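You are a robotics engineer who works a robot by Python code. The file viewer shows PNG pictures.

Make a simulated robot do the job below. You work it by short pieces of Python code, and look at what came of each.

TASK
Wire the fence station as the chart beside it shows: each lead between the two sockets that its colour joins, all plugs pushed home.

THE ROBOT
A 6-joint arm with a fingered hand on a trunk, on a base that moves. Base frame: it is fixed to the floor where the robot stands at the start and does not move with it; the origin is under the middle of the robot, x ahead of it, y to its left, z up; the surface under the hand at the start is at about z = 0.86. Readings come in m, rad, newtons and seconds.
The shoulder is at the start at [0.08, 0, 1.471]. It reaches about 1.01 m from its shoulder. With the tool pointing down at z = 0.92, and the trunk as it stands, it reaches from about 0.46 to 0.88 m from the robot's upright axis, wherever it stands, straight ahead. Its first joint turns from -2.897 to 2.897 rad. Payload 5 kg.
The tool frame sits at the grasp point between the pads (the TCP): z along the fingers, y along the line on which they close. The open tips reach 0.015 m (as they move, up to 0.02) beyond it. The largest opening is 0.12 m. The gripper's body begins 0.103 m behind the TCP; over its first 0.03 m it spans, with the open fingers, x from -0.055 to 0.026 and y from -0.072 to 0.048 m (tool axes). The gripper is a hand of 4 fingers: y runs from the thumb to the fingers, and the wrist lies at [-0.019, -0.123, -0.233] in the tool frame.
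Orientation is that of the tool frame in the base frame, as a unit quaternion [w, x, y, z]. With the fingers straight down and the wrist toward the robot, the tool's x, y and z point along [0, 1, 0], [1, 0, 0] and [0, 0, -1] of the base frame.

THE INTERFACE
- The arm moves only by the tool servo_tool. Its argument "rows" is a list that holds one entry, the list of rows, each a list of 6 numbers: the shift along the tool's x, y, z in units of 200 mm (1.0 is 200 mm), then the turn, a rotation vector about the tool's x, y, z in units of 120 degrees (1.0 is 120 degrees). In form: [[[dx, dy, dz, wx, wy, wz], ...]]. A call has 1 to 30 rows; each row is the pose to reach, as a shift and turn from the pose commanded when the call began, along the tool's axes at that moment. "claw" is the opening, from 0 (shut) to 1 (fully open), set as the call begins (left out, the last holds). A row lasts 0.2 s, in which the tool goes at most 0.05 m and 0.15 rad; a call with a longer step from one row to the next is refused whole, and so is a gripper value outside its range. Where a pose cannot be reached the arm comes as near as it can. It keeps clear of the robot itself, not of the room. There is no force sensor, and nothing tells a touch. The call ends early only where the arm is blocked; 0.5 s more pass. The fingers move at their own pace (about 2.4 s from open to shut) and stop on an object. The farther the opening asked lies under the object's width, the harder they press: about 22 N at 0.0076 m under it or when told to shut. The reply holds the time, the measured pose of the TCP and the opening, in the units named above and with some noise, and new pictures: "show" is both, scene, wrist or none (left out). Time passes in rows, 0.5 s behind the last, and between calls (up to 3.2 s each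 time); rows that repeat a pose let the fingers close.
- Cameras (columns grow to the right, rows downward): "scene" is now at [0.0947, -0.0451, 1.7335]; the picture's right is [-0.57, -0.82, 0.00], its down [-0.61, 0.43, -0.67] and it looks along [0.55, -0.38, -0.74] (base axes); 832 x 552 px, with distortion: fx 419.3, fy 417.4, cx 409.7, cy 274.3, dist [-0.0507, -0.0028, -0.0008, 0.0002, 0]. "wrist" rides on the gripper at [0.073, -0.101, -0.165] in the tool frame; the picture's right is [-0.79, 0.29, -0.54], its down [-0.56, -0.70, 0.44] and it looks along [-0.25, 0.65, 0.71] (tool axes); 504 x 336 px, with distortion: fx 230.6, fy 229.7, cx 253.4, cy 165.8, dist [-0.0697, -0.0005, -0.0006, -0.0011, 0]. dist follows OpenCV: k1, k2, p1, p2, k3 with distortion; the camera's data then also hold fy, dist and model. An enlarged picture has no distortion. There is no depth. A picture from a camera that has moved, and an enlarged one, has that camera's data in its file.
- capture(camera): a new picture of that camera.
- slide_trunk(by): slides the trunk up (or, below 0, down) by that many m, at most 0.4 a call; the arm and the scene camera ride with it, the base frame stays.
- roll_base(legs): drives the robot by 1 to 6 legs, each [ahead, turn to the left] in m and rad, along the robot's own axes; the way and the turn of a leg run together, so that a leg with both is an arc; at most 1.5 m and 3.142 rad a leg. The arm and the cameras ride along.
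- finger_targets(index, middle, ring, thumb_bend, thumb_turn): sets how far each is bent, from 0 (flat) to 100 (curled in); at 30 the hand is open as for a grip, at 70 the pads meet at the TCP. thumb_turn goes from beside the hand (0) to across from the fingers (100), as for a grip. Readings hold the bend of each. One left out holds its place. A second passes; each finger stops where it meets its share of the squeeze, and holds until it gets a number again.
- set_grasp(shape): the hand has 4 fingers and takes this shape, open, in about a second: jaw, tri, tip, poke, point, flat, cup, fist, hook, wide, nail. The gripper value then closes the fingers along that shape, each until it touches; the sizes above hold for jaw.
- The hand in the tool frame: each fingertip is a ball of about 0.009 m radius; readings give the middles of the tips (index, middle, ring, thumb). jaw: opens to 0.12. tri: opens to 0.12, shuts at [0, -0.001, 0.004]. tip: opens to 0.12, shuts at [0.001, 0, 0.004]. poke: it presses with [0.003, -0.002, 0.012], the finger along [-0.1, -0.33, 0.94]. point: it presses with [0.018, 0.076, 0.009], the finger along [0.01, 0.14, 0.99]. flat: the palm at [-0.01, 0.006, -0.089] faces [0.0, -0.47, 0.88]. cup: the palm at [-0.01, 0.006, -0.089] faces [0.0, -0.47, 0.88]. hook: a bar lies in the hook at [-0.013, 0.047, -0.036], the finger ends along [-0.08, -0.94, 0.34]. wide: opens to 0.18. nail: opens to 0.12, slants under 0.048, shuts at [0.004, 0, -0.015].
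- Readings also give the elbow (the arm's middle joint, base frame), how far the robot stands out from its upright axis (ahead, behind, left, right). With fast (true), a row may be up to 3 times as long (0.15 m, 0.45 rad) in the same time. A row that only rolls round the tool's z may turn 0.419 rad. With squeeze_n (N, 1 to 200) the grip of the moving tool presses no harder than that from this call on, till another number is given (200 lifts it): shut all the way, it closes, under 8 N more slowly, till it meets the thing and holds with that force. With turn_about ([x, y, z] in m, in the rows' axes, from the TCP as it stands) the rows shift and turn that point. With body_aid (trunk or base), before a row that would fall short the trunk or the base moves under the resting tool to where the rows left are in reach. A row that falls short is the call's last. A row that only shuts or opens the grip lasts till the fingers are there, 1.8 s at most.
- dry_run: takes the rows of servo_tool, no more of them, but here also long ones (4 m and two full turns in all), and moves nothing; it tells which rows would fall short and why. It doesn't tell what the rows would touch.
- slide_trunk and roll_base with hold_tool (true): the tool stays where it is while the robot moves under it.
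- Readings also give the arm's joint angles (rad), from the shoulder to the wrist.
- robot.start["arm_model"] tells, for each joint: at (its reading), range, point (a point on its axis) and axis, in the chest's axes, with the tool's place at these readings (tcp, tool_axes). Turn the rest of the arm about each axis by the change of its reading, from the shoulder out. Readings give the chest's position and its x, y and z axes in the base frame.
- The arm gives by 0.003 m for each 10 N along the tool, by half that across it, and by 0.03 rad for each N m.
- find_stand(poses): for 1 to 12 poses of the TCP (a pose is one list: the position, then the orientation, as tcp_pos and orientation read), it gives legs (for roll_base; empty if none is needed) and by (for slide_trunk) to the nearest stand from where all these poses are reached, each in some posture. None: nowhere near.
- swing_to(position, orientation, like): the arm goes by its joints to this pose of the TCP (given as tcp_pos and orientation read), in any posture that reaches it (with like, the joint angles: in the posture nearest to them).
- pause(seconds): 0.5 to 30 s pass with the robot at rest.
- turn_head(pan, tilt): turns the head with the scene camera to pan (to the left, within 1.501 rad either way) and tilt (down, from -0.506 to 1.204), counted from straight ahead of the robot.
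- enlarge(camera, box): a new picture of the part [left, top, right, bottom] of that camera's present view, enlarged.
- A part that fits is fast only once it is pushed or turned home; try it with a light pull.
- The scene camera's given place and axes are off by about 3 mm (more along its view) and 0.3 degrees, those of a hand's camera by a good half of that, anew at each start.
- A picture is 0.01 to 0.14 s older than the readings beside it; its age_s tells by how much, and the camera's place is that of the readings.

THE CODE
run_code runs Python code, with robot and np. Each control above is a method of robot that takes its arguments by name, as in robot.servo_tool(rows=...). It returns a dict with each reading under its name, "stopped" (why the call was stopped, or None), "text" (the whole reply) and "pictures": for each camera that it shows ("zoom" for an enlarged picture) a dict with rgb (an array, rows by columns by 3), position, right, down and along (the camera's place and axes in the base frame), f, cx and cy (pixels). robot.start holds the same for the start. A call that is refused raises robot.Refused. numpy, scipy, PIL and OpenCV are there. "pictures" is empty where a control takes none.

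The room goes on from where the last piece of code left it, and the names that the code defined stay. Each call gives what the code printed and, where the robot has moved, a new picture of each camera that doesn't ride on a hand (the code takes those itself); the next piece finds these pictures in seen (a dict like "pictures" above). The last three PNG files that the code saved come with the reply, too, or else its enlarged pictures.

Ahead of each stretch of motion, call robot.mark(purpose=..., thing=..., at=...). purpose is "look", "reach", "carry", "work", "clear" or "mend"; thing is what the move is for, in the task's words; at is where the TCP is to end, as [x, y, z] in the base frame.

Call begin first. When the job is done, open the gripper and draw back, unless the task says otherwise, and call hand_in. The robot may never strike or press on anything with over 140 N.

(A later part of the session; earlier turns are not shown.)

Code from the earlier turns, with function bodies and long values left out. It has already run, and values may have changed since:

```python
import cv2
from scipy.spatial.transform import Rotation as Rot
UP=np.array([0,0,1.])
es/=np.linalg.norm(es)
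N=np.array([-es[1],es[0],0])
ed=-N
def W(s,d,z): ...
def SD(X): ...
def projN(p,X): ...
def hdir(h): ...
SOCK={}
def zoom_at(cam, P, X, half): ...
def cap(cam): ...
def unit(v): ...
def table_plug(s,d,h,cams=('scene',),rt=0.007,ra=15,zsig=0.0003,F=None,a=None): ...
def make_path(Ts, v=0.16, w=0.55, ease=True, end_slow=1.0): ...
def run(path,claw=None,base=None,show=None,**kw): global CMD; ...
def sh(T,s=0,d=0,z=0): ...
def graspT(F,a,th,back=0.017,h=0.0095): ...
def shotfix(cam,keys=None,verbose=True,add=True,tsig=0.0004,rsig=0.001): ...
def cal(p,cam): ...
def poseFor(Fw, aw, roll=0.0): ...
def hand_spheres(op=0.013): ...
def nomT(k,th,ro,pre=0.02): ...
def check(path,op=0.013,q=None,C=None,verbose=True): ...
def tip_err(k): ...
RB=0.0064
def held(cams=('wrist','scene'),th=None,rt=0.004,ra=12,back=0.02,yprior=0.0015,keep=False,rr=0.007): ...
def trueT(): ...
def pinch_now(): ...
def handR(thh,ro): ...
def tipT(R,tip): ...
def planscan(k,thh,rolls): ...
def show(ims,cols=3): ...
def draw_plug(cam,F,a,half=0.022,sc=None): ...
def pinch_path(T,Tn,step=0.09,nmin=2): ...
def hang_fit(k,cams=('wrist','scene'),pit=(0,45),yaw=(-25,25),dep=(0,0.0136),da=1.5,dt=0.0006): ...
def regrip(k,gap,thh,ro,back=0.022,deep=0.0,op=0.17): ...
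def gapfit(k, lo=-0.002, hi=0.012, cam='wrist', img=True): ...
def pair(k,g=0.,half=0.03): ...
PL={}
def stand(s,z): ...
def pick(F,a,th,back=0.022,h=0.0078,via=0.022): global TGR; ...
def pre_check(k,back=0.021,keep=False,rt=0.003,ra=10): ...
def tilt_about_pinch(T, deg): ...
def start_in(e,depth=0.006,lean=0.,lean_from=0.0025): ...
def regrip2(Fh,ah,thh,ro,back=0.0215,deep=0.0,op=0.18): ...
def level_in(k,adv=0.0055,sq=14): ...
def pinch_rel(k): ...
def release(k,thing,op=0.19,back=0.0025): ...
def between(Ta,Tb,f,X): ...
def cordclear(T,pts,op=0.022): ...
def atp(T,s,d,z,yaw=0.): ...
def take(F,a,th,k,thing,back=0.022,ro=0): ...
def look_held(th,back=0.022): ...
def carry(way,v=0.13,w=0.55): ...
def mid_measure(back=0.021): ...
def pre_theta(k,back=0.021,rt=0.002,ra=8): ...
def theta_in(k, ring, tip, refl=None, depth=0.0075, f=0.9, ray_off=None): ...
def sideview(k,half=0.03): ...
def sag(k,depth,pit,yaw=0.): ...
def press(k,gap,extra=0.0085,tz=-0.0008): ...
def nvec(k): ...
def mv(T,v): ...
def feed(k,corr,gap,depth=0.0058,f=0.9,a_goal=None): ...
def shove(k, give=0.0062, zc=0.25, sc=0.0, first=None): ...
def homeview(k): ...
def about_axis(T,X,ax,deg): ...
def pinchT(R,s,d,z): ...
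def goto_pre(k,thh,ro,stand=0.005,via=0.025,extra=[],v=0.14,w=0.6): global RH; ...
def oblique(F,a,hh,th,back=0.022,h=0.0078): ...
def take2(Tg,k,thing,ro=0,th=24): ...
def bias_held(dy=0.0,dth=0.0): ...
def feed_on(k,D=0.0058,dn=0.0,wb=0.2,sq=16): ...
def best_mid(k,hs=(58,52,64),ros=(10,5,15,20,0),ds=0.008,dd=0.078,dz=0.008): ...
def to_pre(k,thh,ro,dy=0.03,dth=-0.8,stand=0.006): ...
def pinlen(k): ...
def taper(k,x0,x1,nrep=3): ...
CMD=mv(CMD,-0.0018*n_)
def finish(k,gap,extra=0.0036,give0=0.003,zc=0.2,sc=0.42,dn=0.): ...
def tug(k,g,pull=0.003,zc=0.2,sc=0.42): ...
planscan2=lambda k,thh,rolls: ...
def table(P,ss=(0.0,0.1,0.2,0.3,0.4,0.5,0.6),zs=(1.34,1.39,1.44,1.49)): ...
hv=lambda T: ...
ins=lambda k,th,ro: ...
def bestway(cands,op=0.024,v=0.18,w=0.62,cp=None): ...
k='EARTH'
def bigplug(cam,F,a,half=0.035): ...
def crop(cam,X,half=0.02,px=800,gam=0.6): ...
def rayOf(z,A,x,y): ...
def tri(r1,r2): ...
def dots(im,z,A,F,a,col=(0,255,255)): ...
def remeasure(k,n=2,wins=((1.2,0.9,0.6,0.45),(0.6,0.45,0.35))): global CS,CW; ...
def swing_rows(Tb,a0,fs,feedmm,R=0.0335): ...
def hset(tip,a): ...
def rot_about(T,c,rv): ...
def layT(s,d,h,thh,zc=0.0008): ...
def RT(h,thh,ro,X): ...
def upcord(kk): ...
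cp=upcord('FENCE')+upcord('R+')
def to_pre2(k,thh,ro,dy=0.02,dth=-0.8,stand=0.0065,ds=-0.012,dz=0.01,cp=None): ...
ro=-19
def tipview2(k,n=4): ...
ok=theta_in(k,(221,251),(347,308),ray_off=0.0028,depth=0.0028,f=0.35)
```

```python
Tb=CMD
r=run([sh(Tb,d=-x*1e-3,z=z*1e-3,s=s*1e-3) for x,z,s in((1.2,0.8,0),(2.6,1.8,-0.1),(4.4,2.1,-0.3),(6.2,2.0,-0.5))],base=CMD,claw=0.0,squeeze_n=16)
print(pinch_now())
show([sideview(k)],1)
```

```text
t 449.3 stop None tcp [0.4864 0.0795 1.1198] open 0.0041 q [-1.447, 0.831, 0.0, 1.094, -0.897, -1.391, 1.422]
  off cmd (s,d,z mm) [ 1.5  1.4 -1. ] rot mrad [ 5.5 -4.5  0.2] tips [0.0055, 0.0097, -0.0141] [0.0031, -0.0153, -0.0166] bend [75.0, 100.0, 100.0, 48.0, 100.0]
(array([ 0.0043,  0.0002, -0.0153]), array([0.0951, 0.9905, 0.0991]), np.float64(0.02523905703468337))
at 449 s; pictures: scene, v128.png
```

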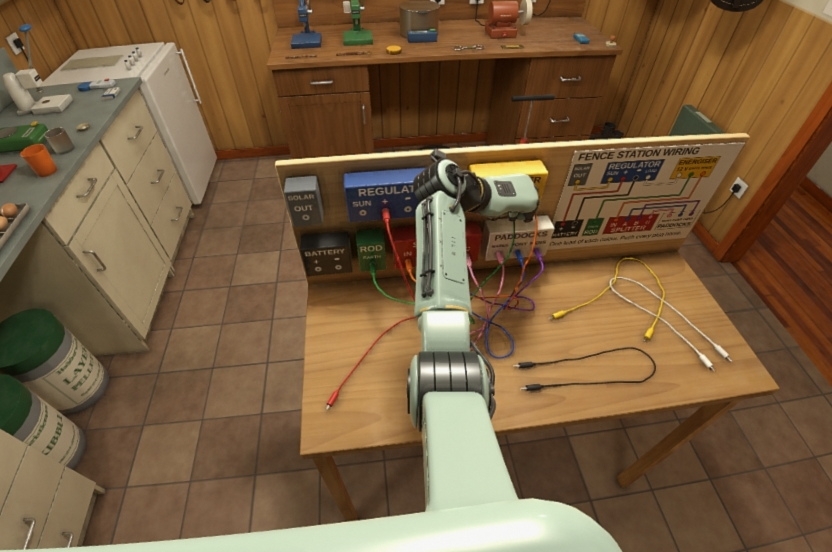

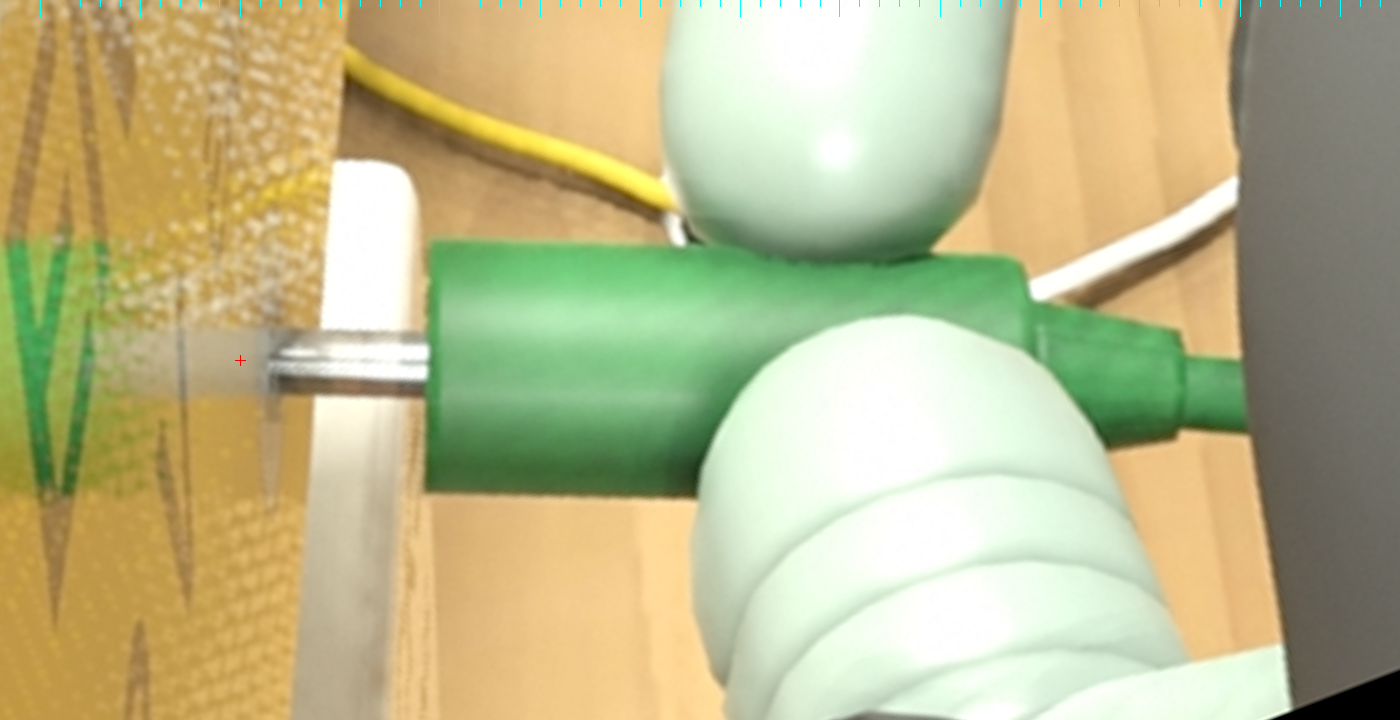

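```python
Fh,ah=sag(k,0.0058,3.2,-1.0); Tn=regrip2(Fh,ah,25,ro,back=0.0395,deep=-0.0018,op=0.16)
print(pinch_now(),np.round(pinch_rel(k)*1e3,1),np.round([nvec(k)[0]@es,nvec(k)[0][2]],2),np.round([nvec(k)[1]@es,nvec(k)[1][2]],2))
show([sideview(k)],1)
```

```text
rows 3 ik err 0.0000 margin 0.63 elbow 1.14 step 0.05 forearm 0.250 q [-1.44  0.73  1.24 -0.88 -1.36  1.43] {'table': (0.2502, 11, 2), 'board': (0.0632, 18, 0), 'box': (0.0273, 0, 0), 'plug': (0.0091, 2, 0)}
t 451.6 stop None tcp [0.4874 0.0924 1.116 ] open 0.0209 q [-1.44, 0.737, 0.0, 1.236, -0.883, -1.353, 1.421]
  off cmd (s,d,z mm) [ 3.7 -1.1  2.3] rot mrad [-4.6 -2.2 -4.4] tips [0.0036, 0.019, -0.0156] [0.0022, -0.0201, -0.0169] bend [72.0, 93.0, 95.0, 48.0, 100.0]
 pinch [-1.4 44.6 -0.8] goal [-1.4 47.3 -0.9]
(array([ 0.0029,  0.0024, -0.0163]), array([0.0358, 0.9988, 0.0332]), np.float64(0.03914664736602612)) [-1.3 44.6 -1. ] [0.63 0.77] [ 0.77 -0.63]
at 452 s; pictures: scene, v129.png
```

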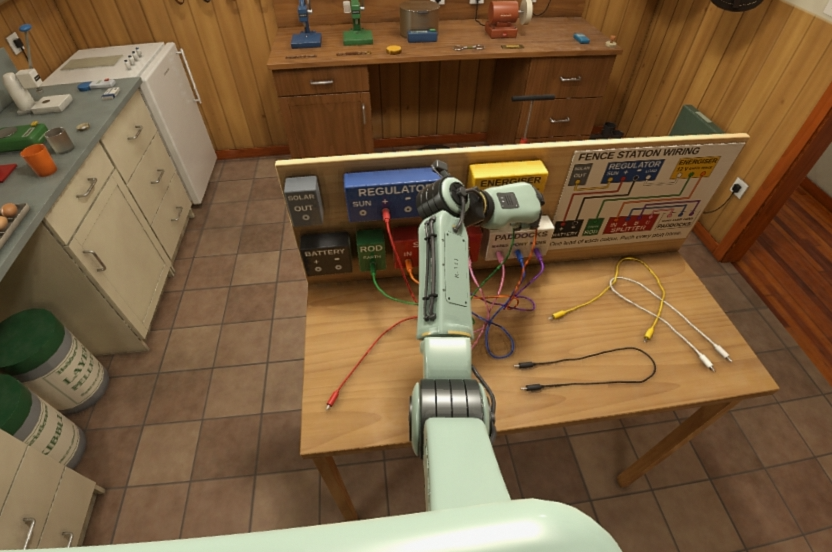

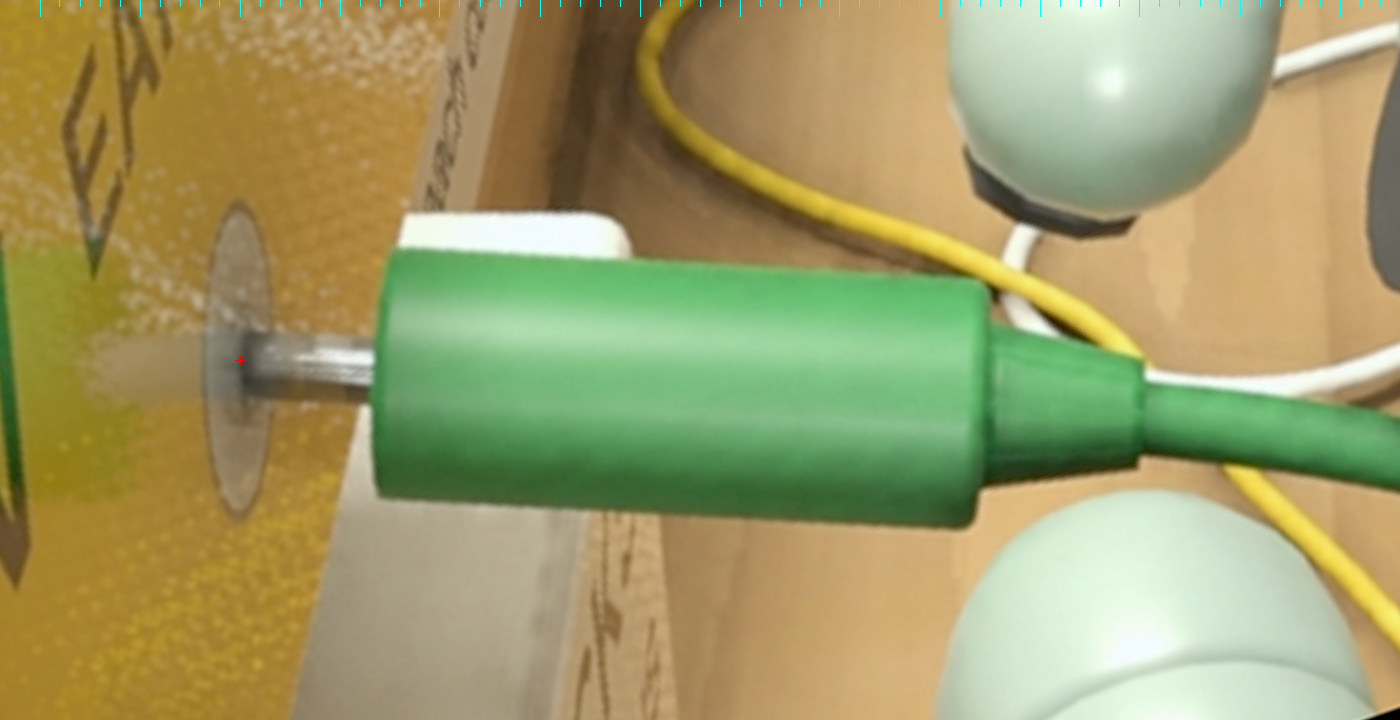

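```python
Tb=CMD
r=run([sh(Tb,s=-0.0002,d=0.0005)]*3,base=CMD,claw=0.0,squeeze_n=12)
print(pinch_now(),np.round(pinch_rel(k)*1e3,1))
show([sideview(k)],1)
```

```text
t 453.7 stop None tcp [0.4873 0.0934 1.1149] open 0.0005 q [-1.44, 0.737, 0.0, 1.237, -0.883, -1.354, 1.421]
  off cmd (s,d,z mm) [ 3.8 -0.5  1.2] rot mrad [-2.5 -0.4 -3.7] tips [0.0057, 0.0088, -0.0144] [0.0024, -0.0135, -0.0165] bend [75.0, 100.0, 100.0, 50.0, 100.0]
(array([ 0.004 ,  0.0007, -0.0155]), array([0.1458, 0.985 , 0.0928]), np.float64(0.022640450525552712)) [-1.4 45.5 -0. ]
at 454 s; pictures: scene, v130.png
```

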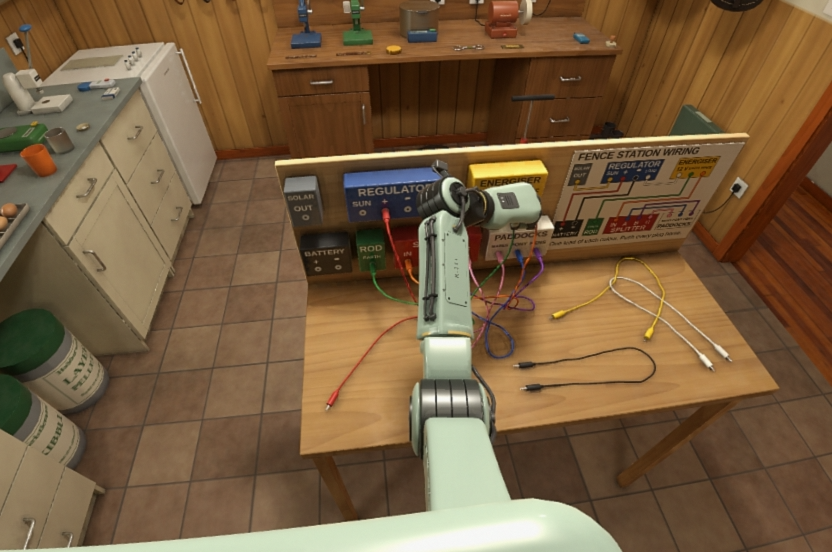

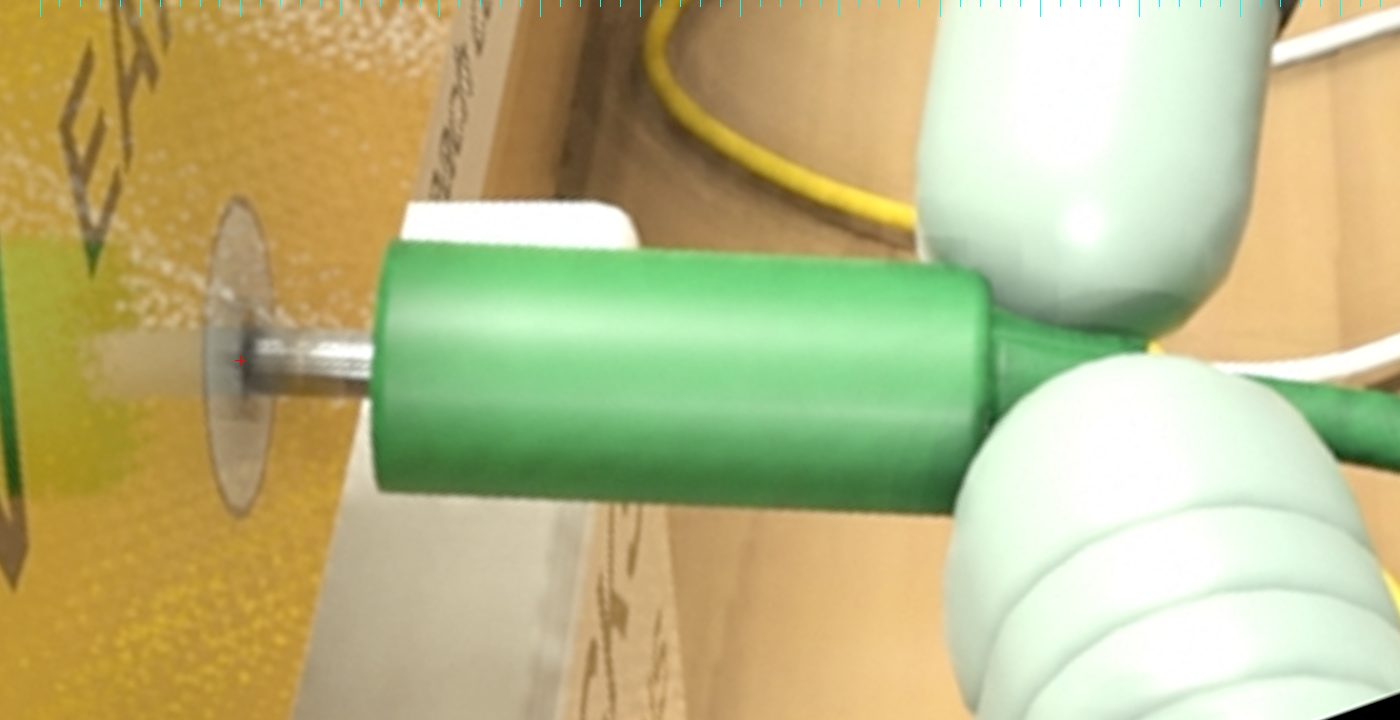

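```python
Tb=CMD
r=run([sh(Tb,d=-x*1e-3,s=s*1e-3,z=z*1e-3) for x,s,z in((2.5,0.4,1.3),(5.3,-0.2,1.4),(8.2,-0.6,1.2),(11.2,-0.8,1.1),(14.1,-1.5,0.6))],base=CMD,claw=0,squeeze_n=14)
print(pinch_now(),np.round(pinch_rel(k)*1e3,1))
show([sideview(k)],1)
```

```text
t 455.1 stop None tcp [0.4879 0.0837 1.1172] open 0.0004 q [-1.443, 0.768, 0.0, 1.18, -0.892, -1.34, 1.447]
  off cmd (s,d,z mm) [5.9 3.8 2.9] rot mrad [-5.2 -1.  -0.2] tips [0.0057, 0.0088, -0.0144] [0.0023, -0.012, -0.0157] bend [75.0, 100.0, 100.0, 50.0, 100.0]
(array([ 0.004 ,  0.0014, -0.015 ]), array([0.161 , 0.985 , 0.0616]), np.float64(0.021116107595861505)) [-1.1 35.8  1.4]
at 455 s; pictures: scene, v131.png
```

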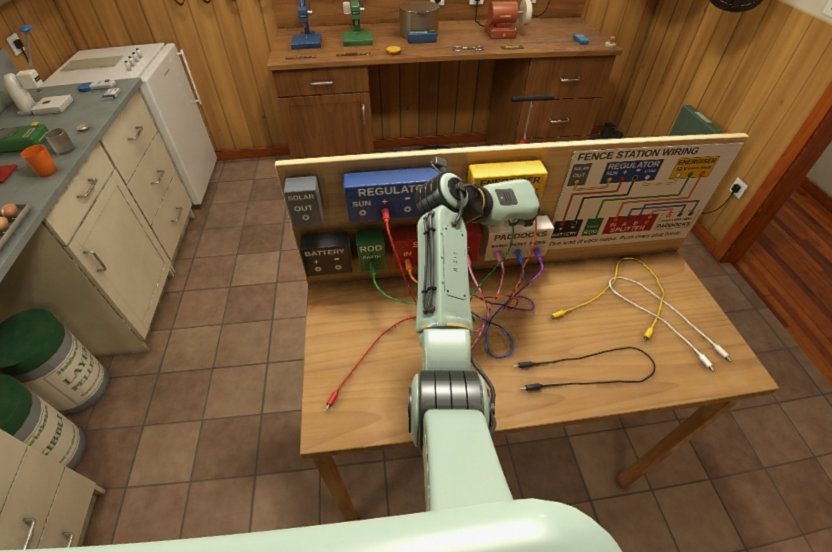

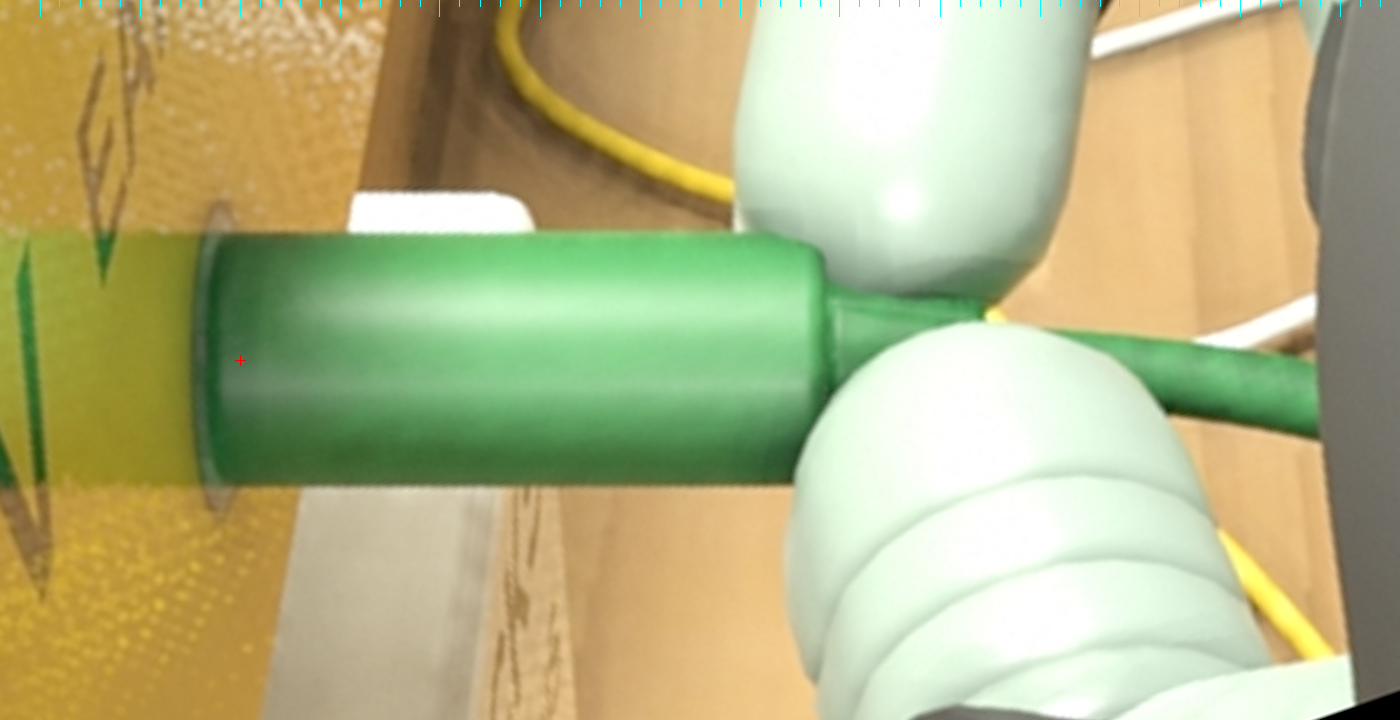

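```python
Tb=CMD
r=run([sh(Tb,d=-0.001,s=-0.0003,z=-0.0002),sh(Tb,d=-0.002,s=-0.0007,z=-0.0004)],base=CMD)
print(np.round(pinch_rel(k)*1e3,1));im=sideview(k)
tug(k,0.0062,sc=0.33,zc=0.2)
show([im[100:620,:1100],sideview(k)[100:620,:1100]],1)
```

```text
t 455.8 stop None tcp [0.4878 0.0832 1.1169] open 0.0008 q [-1.443, 0.771, 0.0, 1.171, -0.894, -1.339, 1.452]
  off cmd (s,d,z mm) [6.5 5.3 3. ] rot mrad [-7.8  1.1  1.8] tips [0.0057, 0.0088, -0.0144] [0.0007, -0.0122, -0.0167] bend [75.0, 100.0, 100.0, 50.0, 100.0]
[-1.3 35.5  1.2]
t 456.5 stop None tcp [0.4866 0.0853 1.1166] open 0.0007 q [-1.442, 0.757, 0.0, 1.203, -0.887, -1.346, 1.435]
  off cmd (s,d,z mm) [ 3.3 -1.8  1.5] rot mrad [-4.6 -2.2 -4.4] tips [0.0057, 0.0088, -0.0144] [0.0025, -0.0125, -0.0157] bend [75.0, 100.0, 100.0, 50.0, 100.0]
 pinch [-1.8 37.4  1.7]
at 457 s; pictures: scene, v132.png
```

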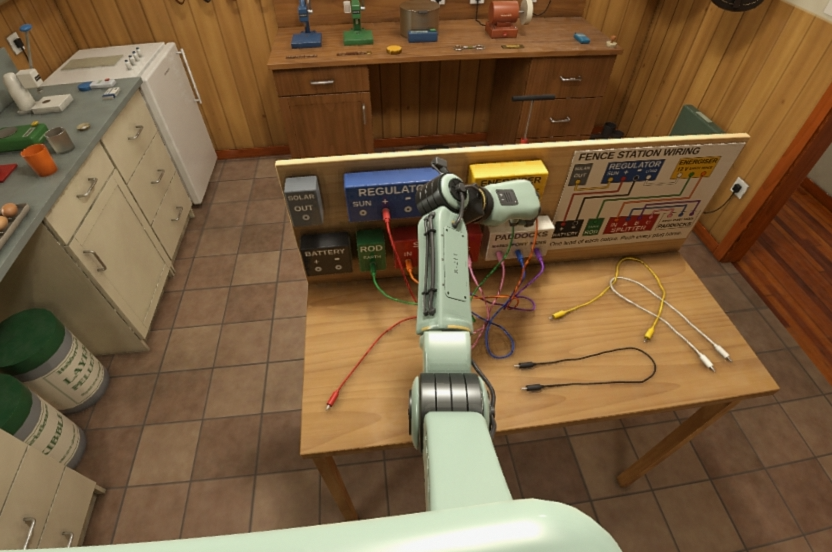

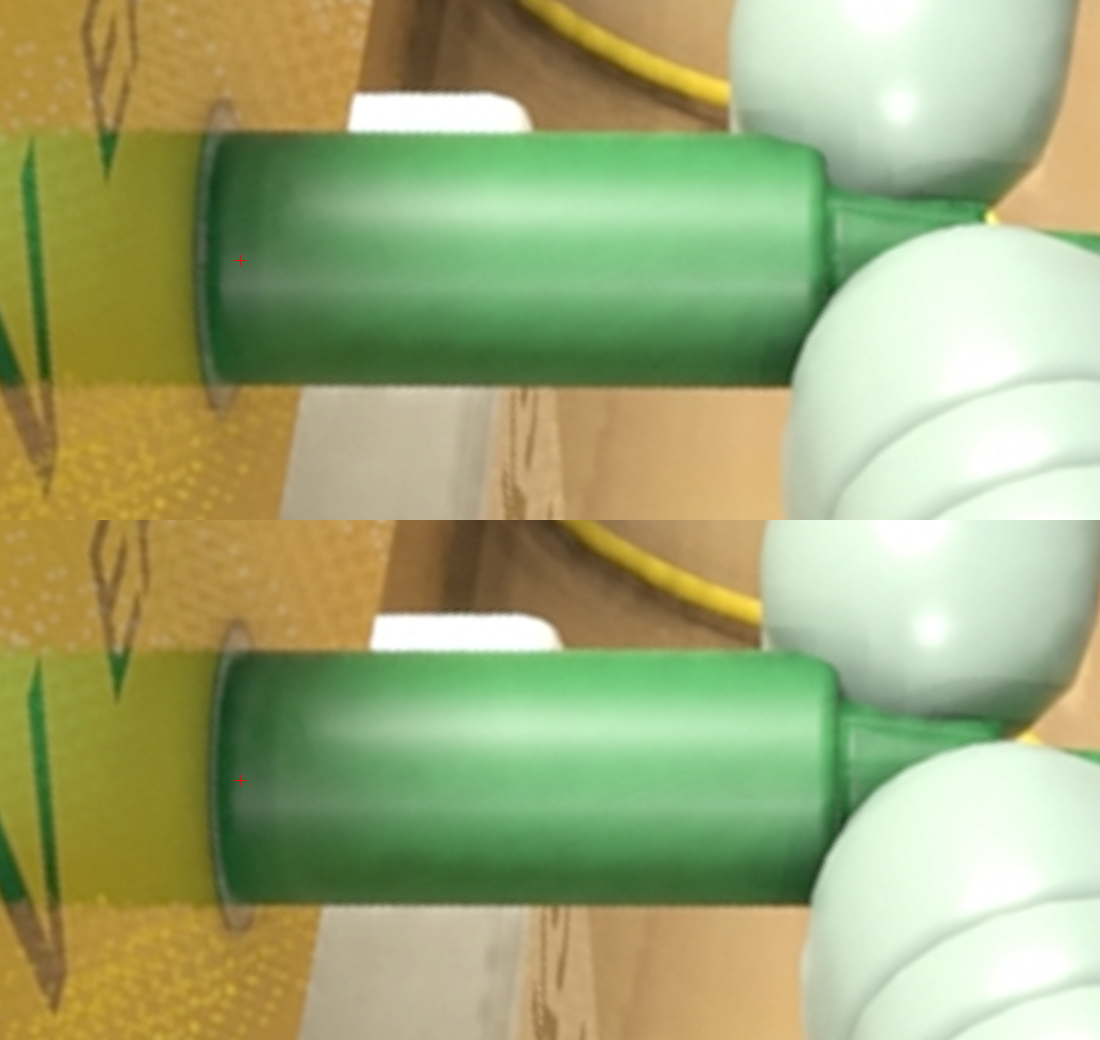

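```python
shotfix('scene',add=False,verbose=False)
for n,(s,d,h) in dict(K1=(.499,.307,89),K2=(.499,.363,89)).items():
    F,a,ims=table_plug(s,d,h);PL[n]=(F,a)
T0_,T1_=release('EARTH','green lead plug in EARTH',op=0.17,back=0.0015)
F,a=PL['K2'];Th=sh(graspT(F,a,24,0.023,0.0078),z=0.033)
cp=upcord('FENCE')+upcord('EARTH')
c=[[T0_,T1_,between(T1_,Th,f1,W(.48,d1,z1)),between(T1_,Th,0.85,W(.5,.345,.96)),Th] for f1,d1,z1 in((0.2,.2,1.125),(0.35,.21,1.11))]
o=bestway(c,cp=cp);way=c[int(np.argmax([x[0] for x in o]))]
path=make_path(way,v=0.18,w=0.62);ok,q=check(path,0.024)
if ok:
    robot.mark(purpose='reach',thing='black lead, first plug',at=Th[:3,3].tolist());run(path,base=T0_,claw=0.19)
    F2,a2,ims=table_plug(0,0,0,cams=('wrist',),rt=0.004,ra=8,F=F,a=a);show(ims,2)
```

```text
plug mid [0.4992 0.3068 0.8664] head 89.6 pitch 0.2 score 14.8 ['28:0.07 6:-0.07 5:0.19 5:-0.02 3:-0.09 3:-0.08']
plug mid [0.4987 0.3627 0.8665] head 89.7 pitch -0.0 score 13.6 ['27:0.10 8:-0.03 4:0.11 6:-0.05 2:-0.01 3:0.01']
t 457.5 stop None tcp [0.4877 0.0844 1.1167] open 0.0212 q [-1.442, 0.759, 0.0, 1.197, -0.887, -1.344, 1.435]
  off cmd (s,d,z mm) [ 4.4 -1.2  1.6] rot mrad [-2.7 -2.3 -4. ] tips [0.0043, 0.0196, -0.0153] [0.0032, -0.0214, -0.0157] bend [72.0, 93.0, 95.0, 48.0, 100.0]
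[(np.float64(0.482), 18, np.float64(0.034)), (np.float64(0.482), 17, np.float64(0.033))]
rows 18 ik err 0.0001 margin 0.48 elbow 1.22 step 0.19 forearm 0.162 q [-0.72  0.37  1.34  0.73 -1.52 -0.67] {'table': (0.0358, 2, 17), 'board': (0.0757, 18, 0), 'box': (0.03, 0, 0), 'plug': (0.006, 0, 0)}
t 461.6 stop None tcp [0.5059 0.3649 0.8829] open 0.0229 q [-0.716, 0.375, 0.0, 1.335, 0.737, -1.524, -0.67]
  off cmd (s,d,z mm) [ 2.7  1.2 -1.5] rot mrad [-0.   4.1  0.2] tips [0.0031, 0.0211, -0.0138] [0.0028, -0.0219, -0.0162] bend [72.0, 93.0, 95.0, 48.0, 100.0]
plug mid [0.4979 0.3634 0.8666] head 90.2 pitch 0.2 score 11.9 ['15:0.08 15:-0.04 2:0.08 6:-0.02 0:0.00 1:0.14']
at 462 s; pictures: scene, v133.png
```

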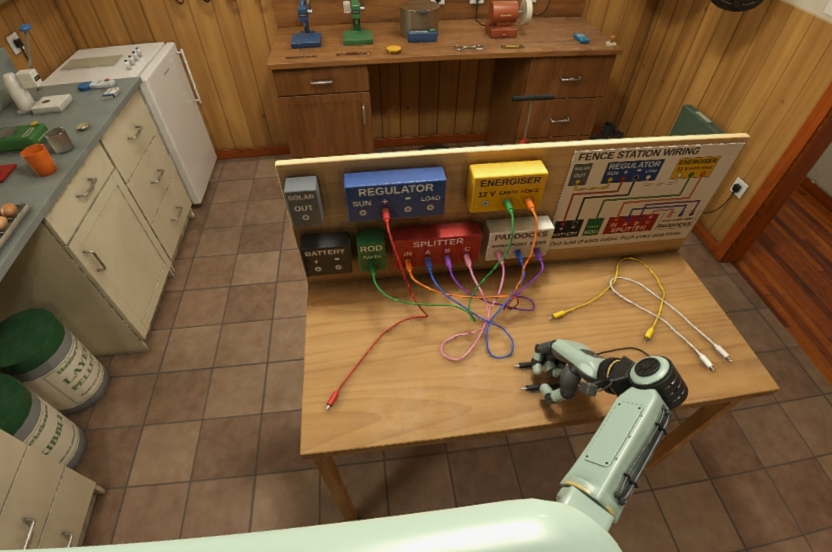

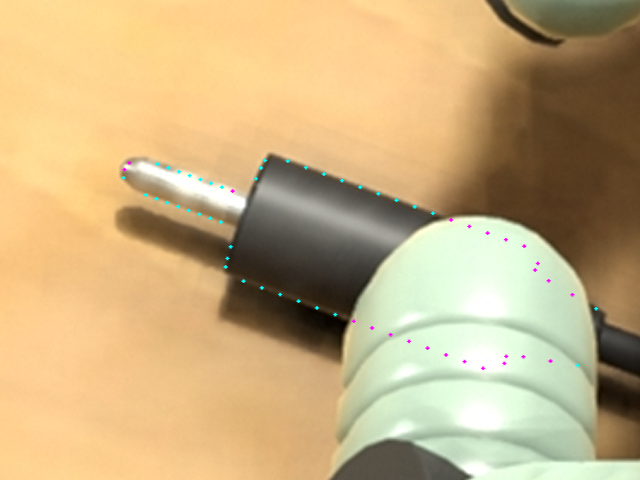

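```python
k='R-'
Tg=graspT(F2,a2,24,0.0235,0.0078);F1,a1=PL['K1'];pts=[F1-t*a1 for t in np.linspace(0,0.03,7)]
cl=cordclear(sh(Tg,z=0.0028),pts,0.023)+0.002-RB;print('clearance to other plug',cl,hand_spheres(0.023)[:4])
if cl>0.0005:
    ok=take2(Tg,k,'black lead, first plug',ro=20);print(ok)
    if ok: F,a=look_held(24,0.023);planscan(k,24,(16,20,24))
```

```text
clearance to other plug 0.005133118276460889 [[ 0.0038  0.021  -0.0152  0.009 ]
 [ 0.003  -0.022  -0.0176  0.009 ]
 [ 0.004   0.038  -0.0216  0.01  ]
 [ 0.008   0.0546 -0.046   0.012 ]]
rows 4 ik err 0.0000 margin 0.49 elbow 1.24 step 0.04 forearm 0.130 q [-0.72  0.37  1.24  0.74 -1.45 -0.74] {'table': (0.0028, 2, 3), 'board': (0.2934, 3, 3), 'box': (0.2503, 3, 0), 'plug': (0.2142, 3, 0)}
t 462.7 stop None tcp [0.5053 0.3609 0.8556] open 0.0229 q [-0.723, 0.384, 0.0, 1.234, 0.737, -1.456, -0.738]
  off cmd (s,d,z mm) [ 2.5 -3.5  4.2] rot mrad [-0.2 -0.6 -1.6] tips [0.0044, 0.021, -0.0153] [0.0029, -0.0217, -0.0175] bend [72.0, 93.0, 95.0, 48.0, 100.0]
 pinch height 10.7
t 463.8 stop None tcp [0.5054 0.3608 0.8553] open 0.0096 q [-0.723, 0.382, 0.0, 1.237, 0.733, -1.456, -0.737]
  tips [0.005, 0.012, -0.0151] [0.0032, -0.0167, -0.0169] bend [74.0, 93.0, 95.0, 48.0, 100.0]
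 tips apart 28.8
t 464.8 stop None tcp [0.5041 0.3608 0.8747] open 0.0059 q [-0.724, 0.379, 0.0, 1.306, 0.73, -1.503, -0.691]
  off cmd (s,d,z mm) [ 1.2 -3.5 -0.7] rot mrad [-0.8 -0.6  1.2] tips [0.006, 0.0097, -0.0144] [0.0032, -0.0159, -0.0171] bend [75.0, 99.0, 100.0, 48.0, 100.0]
True
 held tip [36.6 -3.3  2. ] a [ 0.925 -0.134  0.356] theta 21.0 front 22.7 off axis [-1.6  1.6  4.8] a.y 0.005 tips 25.9 ['16:-0.06 15:-0.08 5:0.16 6:-0.00 2:0.06 3:0.16']
24 16 cam [0.207 0.063 1.335] {'board': (0.0621, 11), 'box': (0.0161, 11), 'plug': (0.0092, 11)} ik 0.20 0.17
24 20 cam [0.221 0.063 1.338] {'board': (0.0621, 11), 'box': (0.0161, 11), 'plug': (0.0125, 11)} ik 0.19 0.16
24 24 cam [0.236 0.063 1.341] {'board': (0.0621, 11), 'box': (0.0161, 11), 'plug': (0.0158, 11)} ik 0.18 0.15
at 465 s; pictures: scene, v134.png
```

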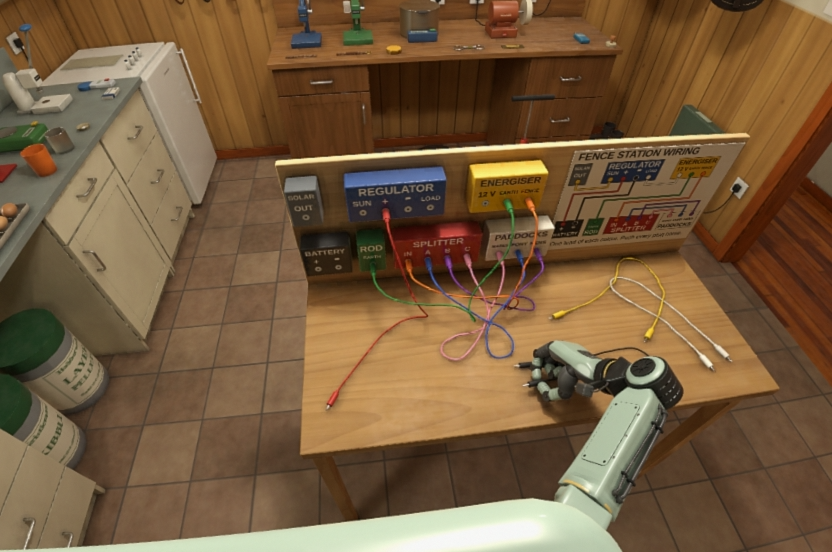

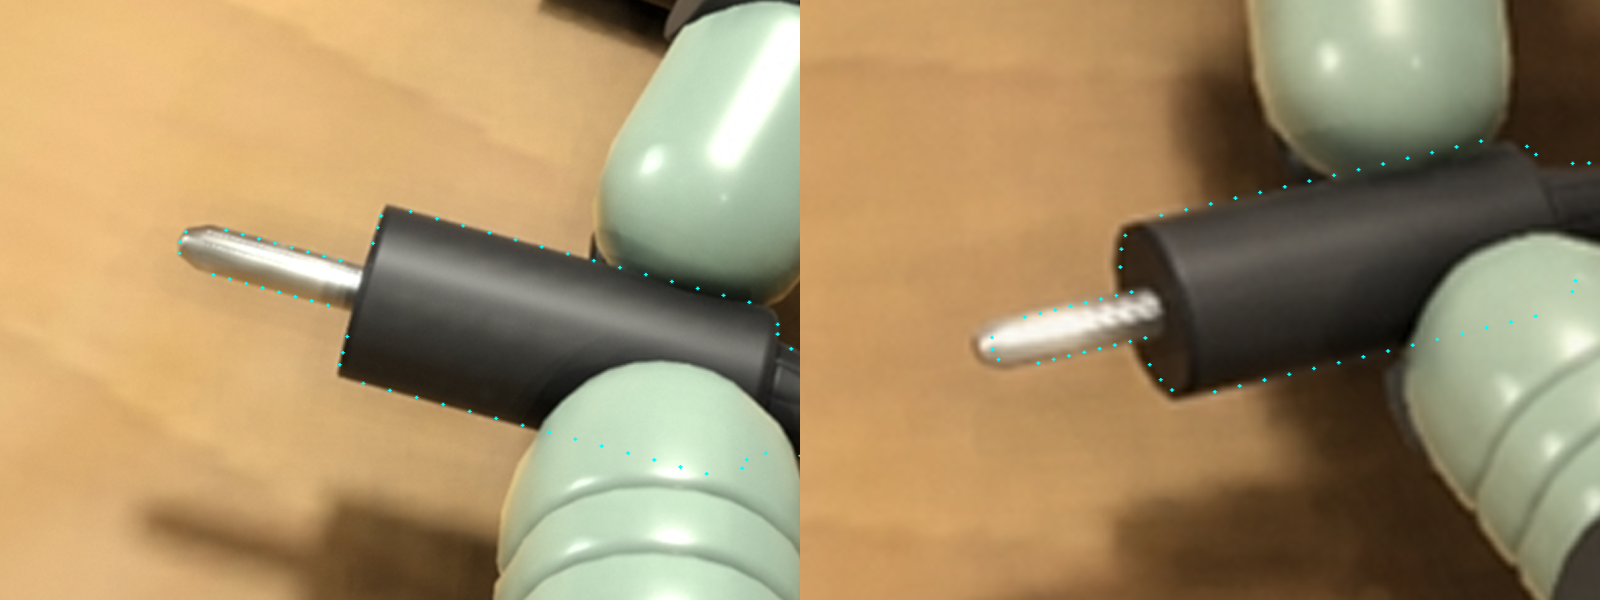

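```python
SCAM=cap('scene')['position'];Tm=best_mid(k,hs=(46,52,58,64),ds=0.02,dd=0.08,dz=0.012)
cp=upcord('FENCE')+upcord('R+')+upcord('EARTH')+[W(.46,.16,1.0),W(.43,.18,.94)]
E1=poseFor(W(.46,.35,.95),hdir(85),2);E2=poseFor(W(.35,.225,1.085),hdir(70),8)
print([float(round(cordclear(T,cp,0.008),3)) for T in make_path([trueT(),E1,E2,Tm])])
robot.mark(purpose='carry',thing='black lead, first plug, to REGULATOR -',at=nomT(k,24,20)[:3,3].tolist())
if carry([E1,E2,Tm],v=0.13,w=0.6): F,a=mid_measure(0.022)
```

```text
mid [58.    10.     0.004 30.145  0.256]
[0.144, 0.142, 0.138, 0.132, 0.118, 0.105, 0.096, 0.094, 0.091, 0.09, 0.092, 0.097, 0.1, 0.101, 0.09, 0.086]
rows 19 ik err 0.0000 margin 0.25 elbow 1.36 step 0.13 forearm 0.161 q [-1.4   0.71  1.61  0.   -1.75  0.66] {'table': (0.0323, 2, 0), 'board': (0.0892, 3, 18), 'box': (0.0432, 3, 18), 'plug': (0.0931, 0, 18)}
t 469.0 stop None tcp [0.3003 0.1417 1.1304] open 0.0051 q [-1.396, 0.709, 0.0, 1.606, 0.005, -1.744, 0.658]
  off cmd (s,d,z mm) [ 0.  -2.4 -1.1] rot mrad [-4.3  0.1 -8.9] tips [0.006, 0.0097, -0.0144] [0.0031, -0.0156, -0.0154] bend [75.0, 99.0, 100.0, 48.0, 100.0]
 held tip [37.9 -1.8  1.6] a [ 0.931 -0.062  0.36 ] theta 21.1 front 23.5 off axis [-1.2  0.5  3.1] a.y 0.058 tips 25.5 ['14:0.01 16:0.07 2:0.01 6:-0.05 2:-0.09 3:0.10']
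 held tip [38.  -2.   1.1] a [ 0.935 -0.068  0.349] theta 20.5 front 23.4 off axis [-1.1  0.4  3.1] ['15:0.01 16:0.06 2:0.00 6:-0.08 2:-0.17 3:0.09', '2:0.02 12:0.20 3:0.12 5:-0.03 0:0.00 3:0.14']
at 469 s; pictures: scene, v135.png
```

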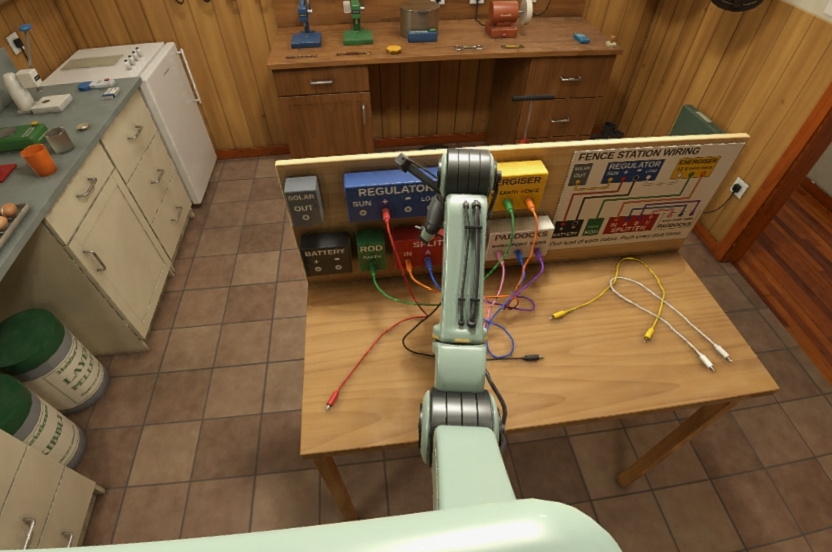

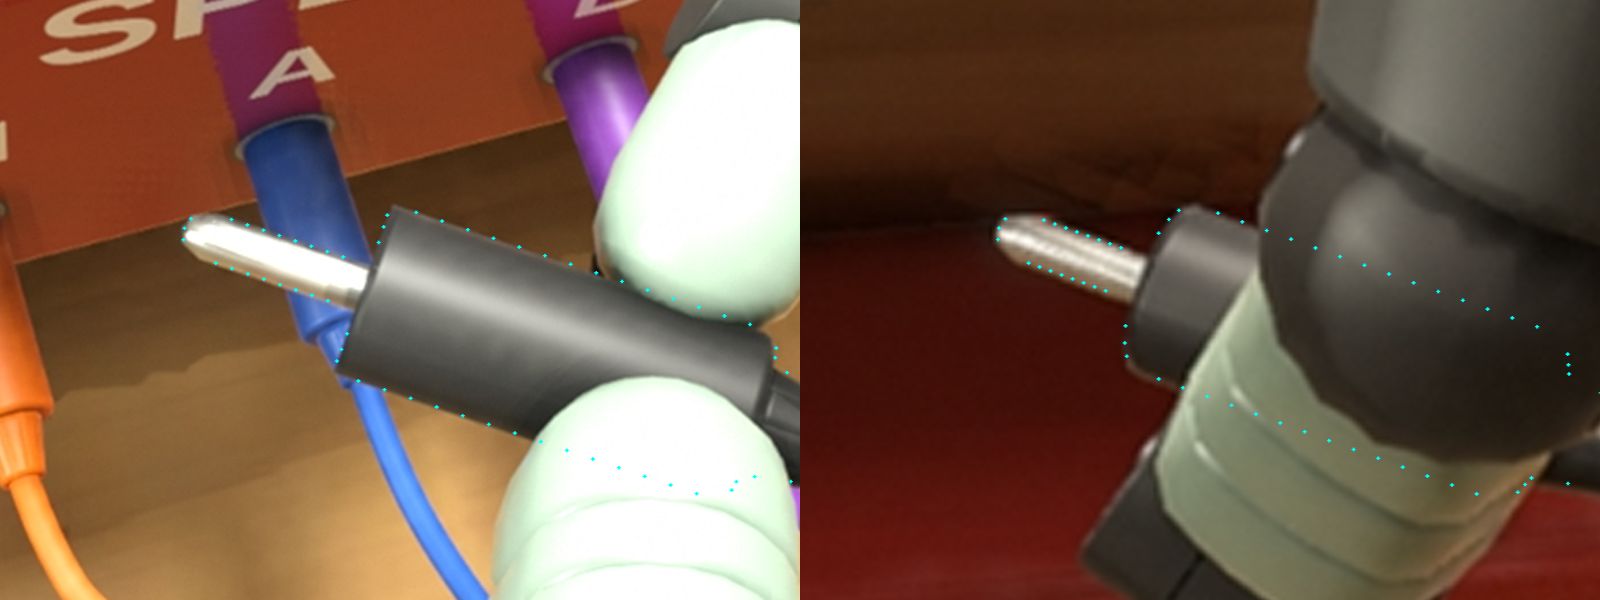

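```python
ro=18
ok=to_pre2(k,24,ro,dy=0.02,dth=-0.8,ds=0.008,dz=0.008,cp=upcord('R+'))
if ok: e=pre_theta(k,0.022)
```

```text
cords [0.083, 0.081, 0.076, 0.069, 0.061, 0.052, 0.044, 0.037, 0.03, 0.022, 0.015, 0.014]
rows 13 ik err 0.0001 margin 0.16 elbow 1.31 step 0.12 forearm 0.239 q [-1.61  0.83  1.31 -0.39 -1.81  1.69] {'table': (0.2572, 2, 10), 'board': (0.0815, 11, 12), 'box': (0.0355, 11, 12), 'plug': (0.0108, 11, 12)}
t 472.4 stop None tcp [0.2625 0.0909 1.1161] open 0.0041 q [-1.6, 0.84, 0.0, 1.297, -0.393, -1.81, 1.686]
  off cmd (s,d,z mm) [ 3.6 -0.8 -0.2] rot mrad [-3.8 -2.1  4.1] tips [0.006, 0.0097, -0.0144] [0.003, -0.0147, -0.0166] bend [75.0, 99.0, 100.0, 48.0, 100.0]
 fix wrist ['SUN', 'R-'] [-0.06  0.27  0.2   1.23 -0.16 -0.17] rms 0.02
 held tip [37.8 -1.5  1.8] a [ 0.931 -0.045  0.363] theta 21.3 front 23.8 off axis [-1.5 -0.3  3.8] a.y 0.101 tips 24.7 ['15:-0.09 12:0.05 4:0.02 6:-0.06 2:-0.13 3:0.09']
 tip - socket (s,d,z) mm [-1.21  4.02 -1.29] axis: right 1.2 up 2.3 deg
 tipview: 25 px/mm; graze 9.7 deg; n [0.97 0.22] ray [ 0.22 -0.96]
at 472 s; pictures: scene, v136.png
```

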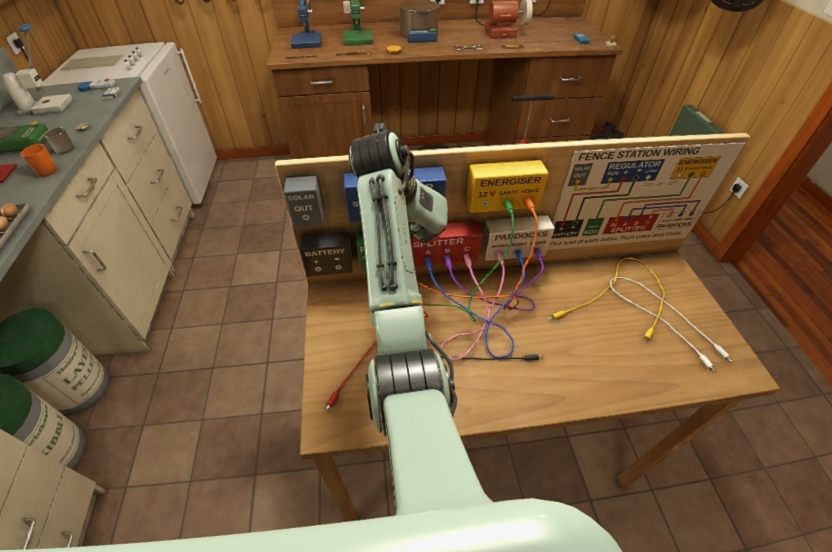

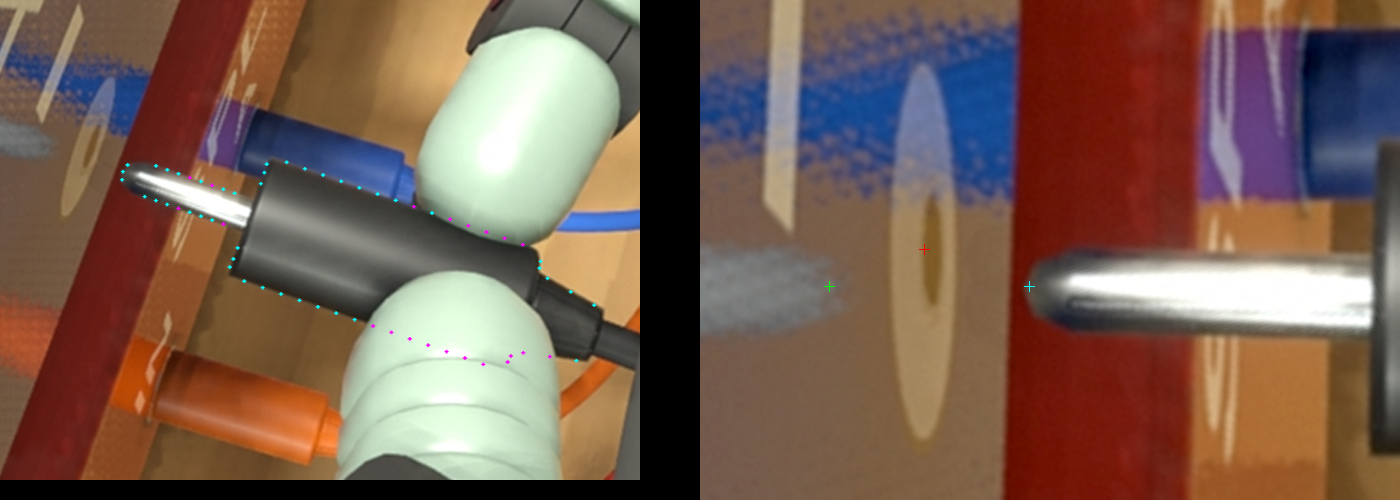

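```python
ok=theta_in(k,(223,251),(327,288),ray_off=0.0009,depth=0.0028,f=0.6)
show([sideview(k)],1)
```

```text
lateral -1.48 along ray 0.90 gap 4.01
rows 5 ik err 0.0000 margin 0.19 elbow 1.25 step 0.02 forearm 0.278 q [-1.6   0.87  1.25 -0.39 -1.81  1.67] {'table': (0.2586, 2, 0), 'board': (0.0746, 11, 4), 'box': (0.0286, 11, 4), 'plug': (0.0109, 11, 4)}
t 473.8 stop None tcp [0.2628 0.0849 1.1175] open 0.0041 q [-1.595, 0.869, 0.0, 1.246, -0.386, -1.803, 1.677]
  off cmd (s,d,z mm) [ 2.2 -0.4 -0.8] rot mrad [-4.7  5.5  5.3] tips [0.006, 0.0097, -0.0144] [0.003, -0.0147, -0.0166] bend [75.0, 99.0, 100.0, 48.0, 100.0]
at 474 s; pictures: scene, v137.png
```

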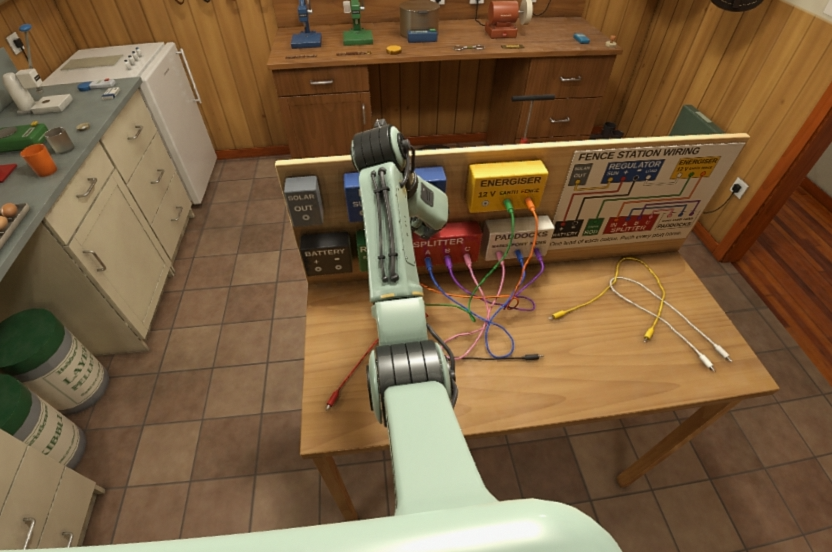

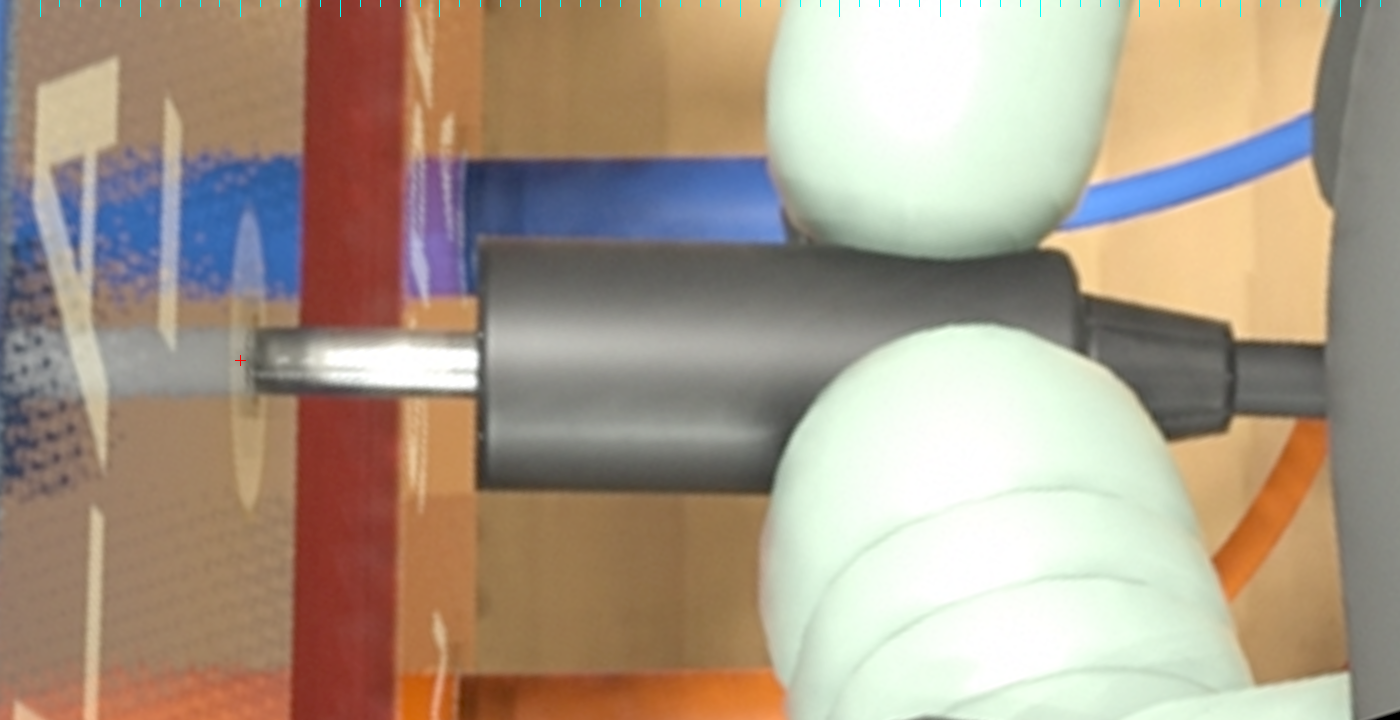

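```python
r=feed_on(k,0.0064,dn=0.0003,wb=0.0);print(pinch_now())
show([sideview(k)],1)
```

```text
t 475.3 stop None tcp [0.2642 0.0781 1.118 ] open 0.0035 q [-1.595, 0.887, 0.0, 1.213, -0.384, -1.785, 1.682]
  off cmd (s,d,z mm) [ 3.2 -0.8 -0.4] rot mrad [-4.7  5.5  5.3] tips [0.006, 0.0097, -0.0144] [0.0012, -0.0144, -0.0169] bend [75.0, 100.0, 100.0, 48.0, 100.0]
(array([ 0.0036,  0.0007, -0.0156]), array([0.1943, 0.9757, 0.1012]), np.float64(0.024700202428320297))
at 475 s; pictures: scene, v138.png
```

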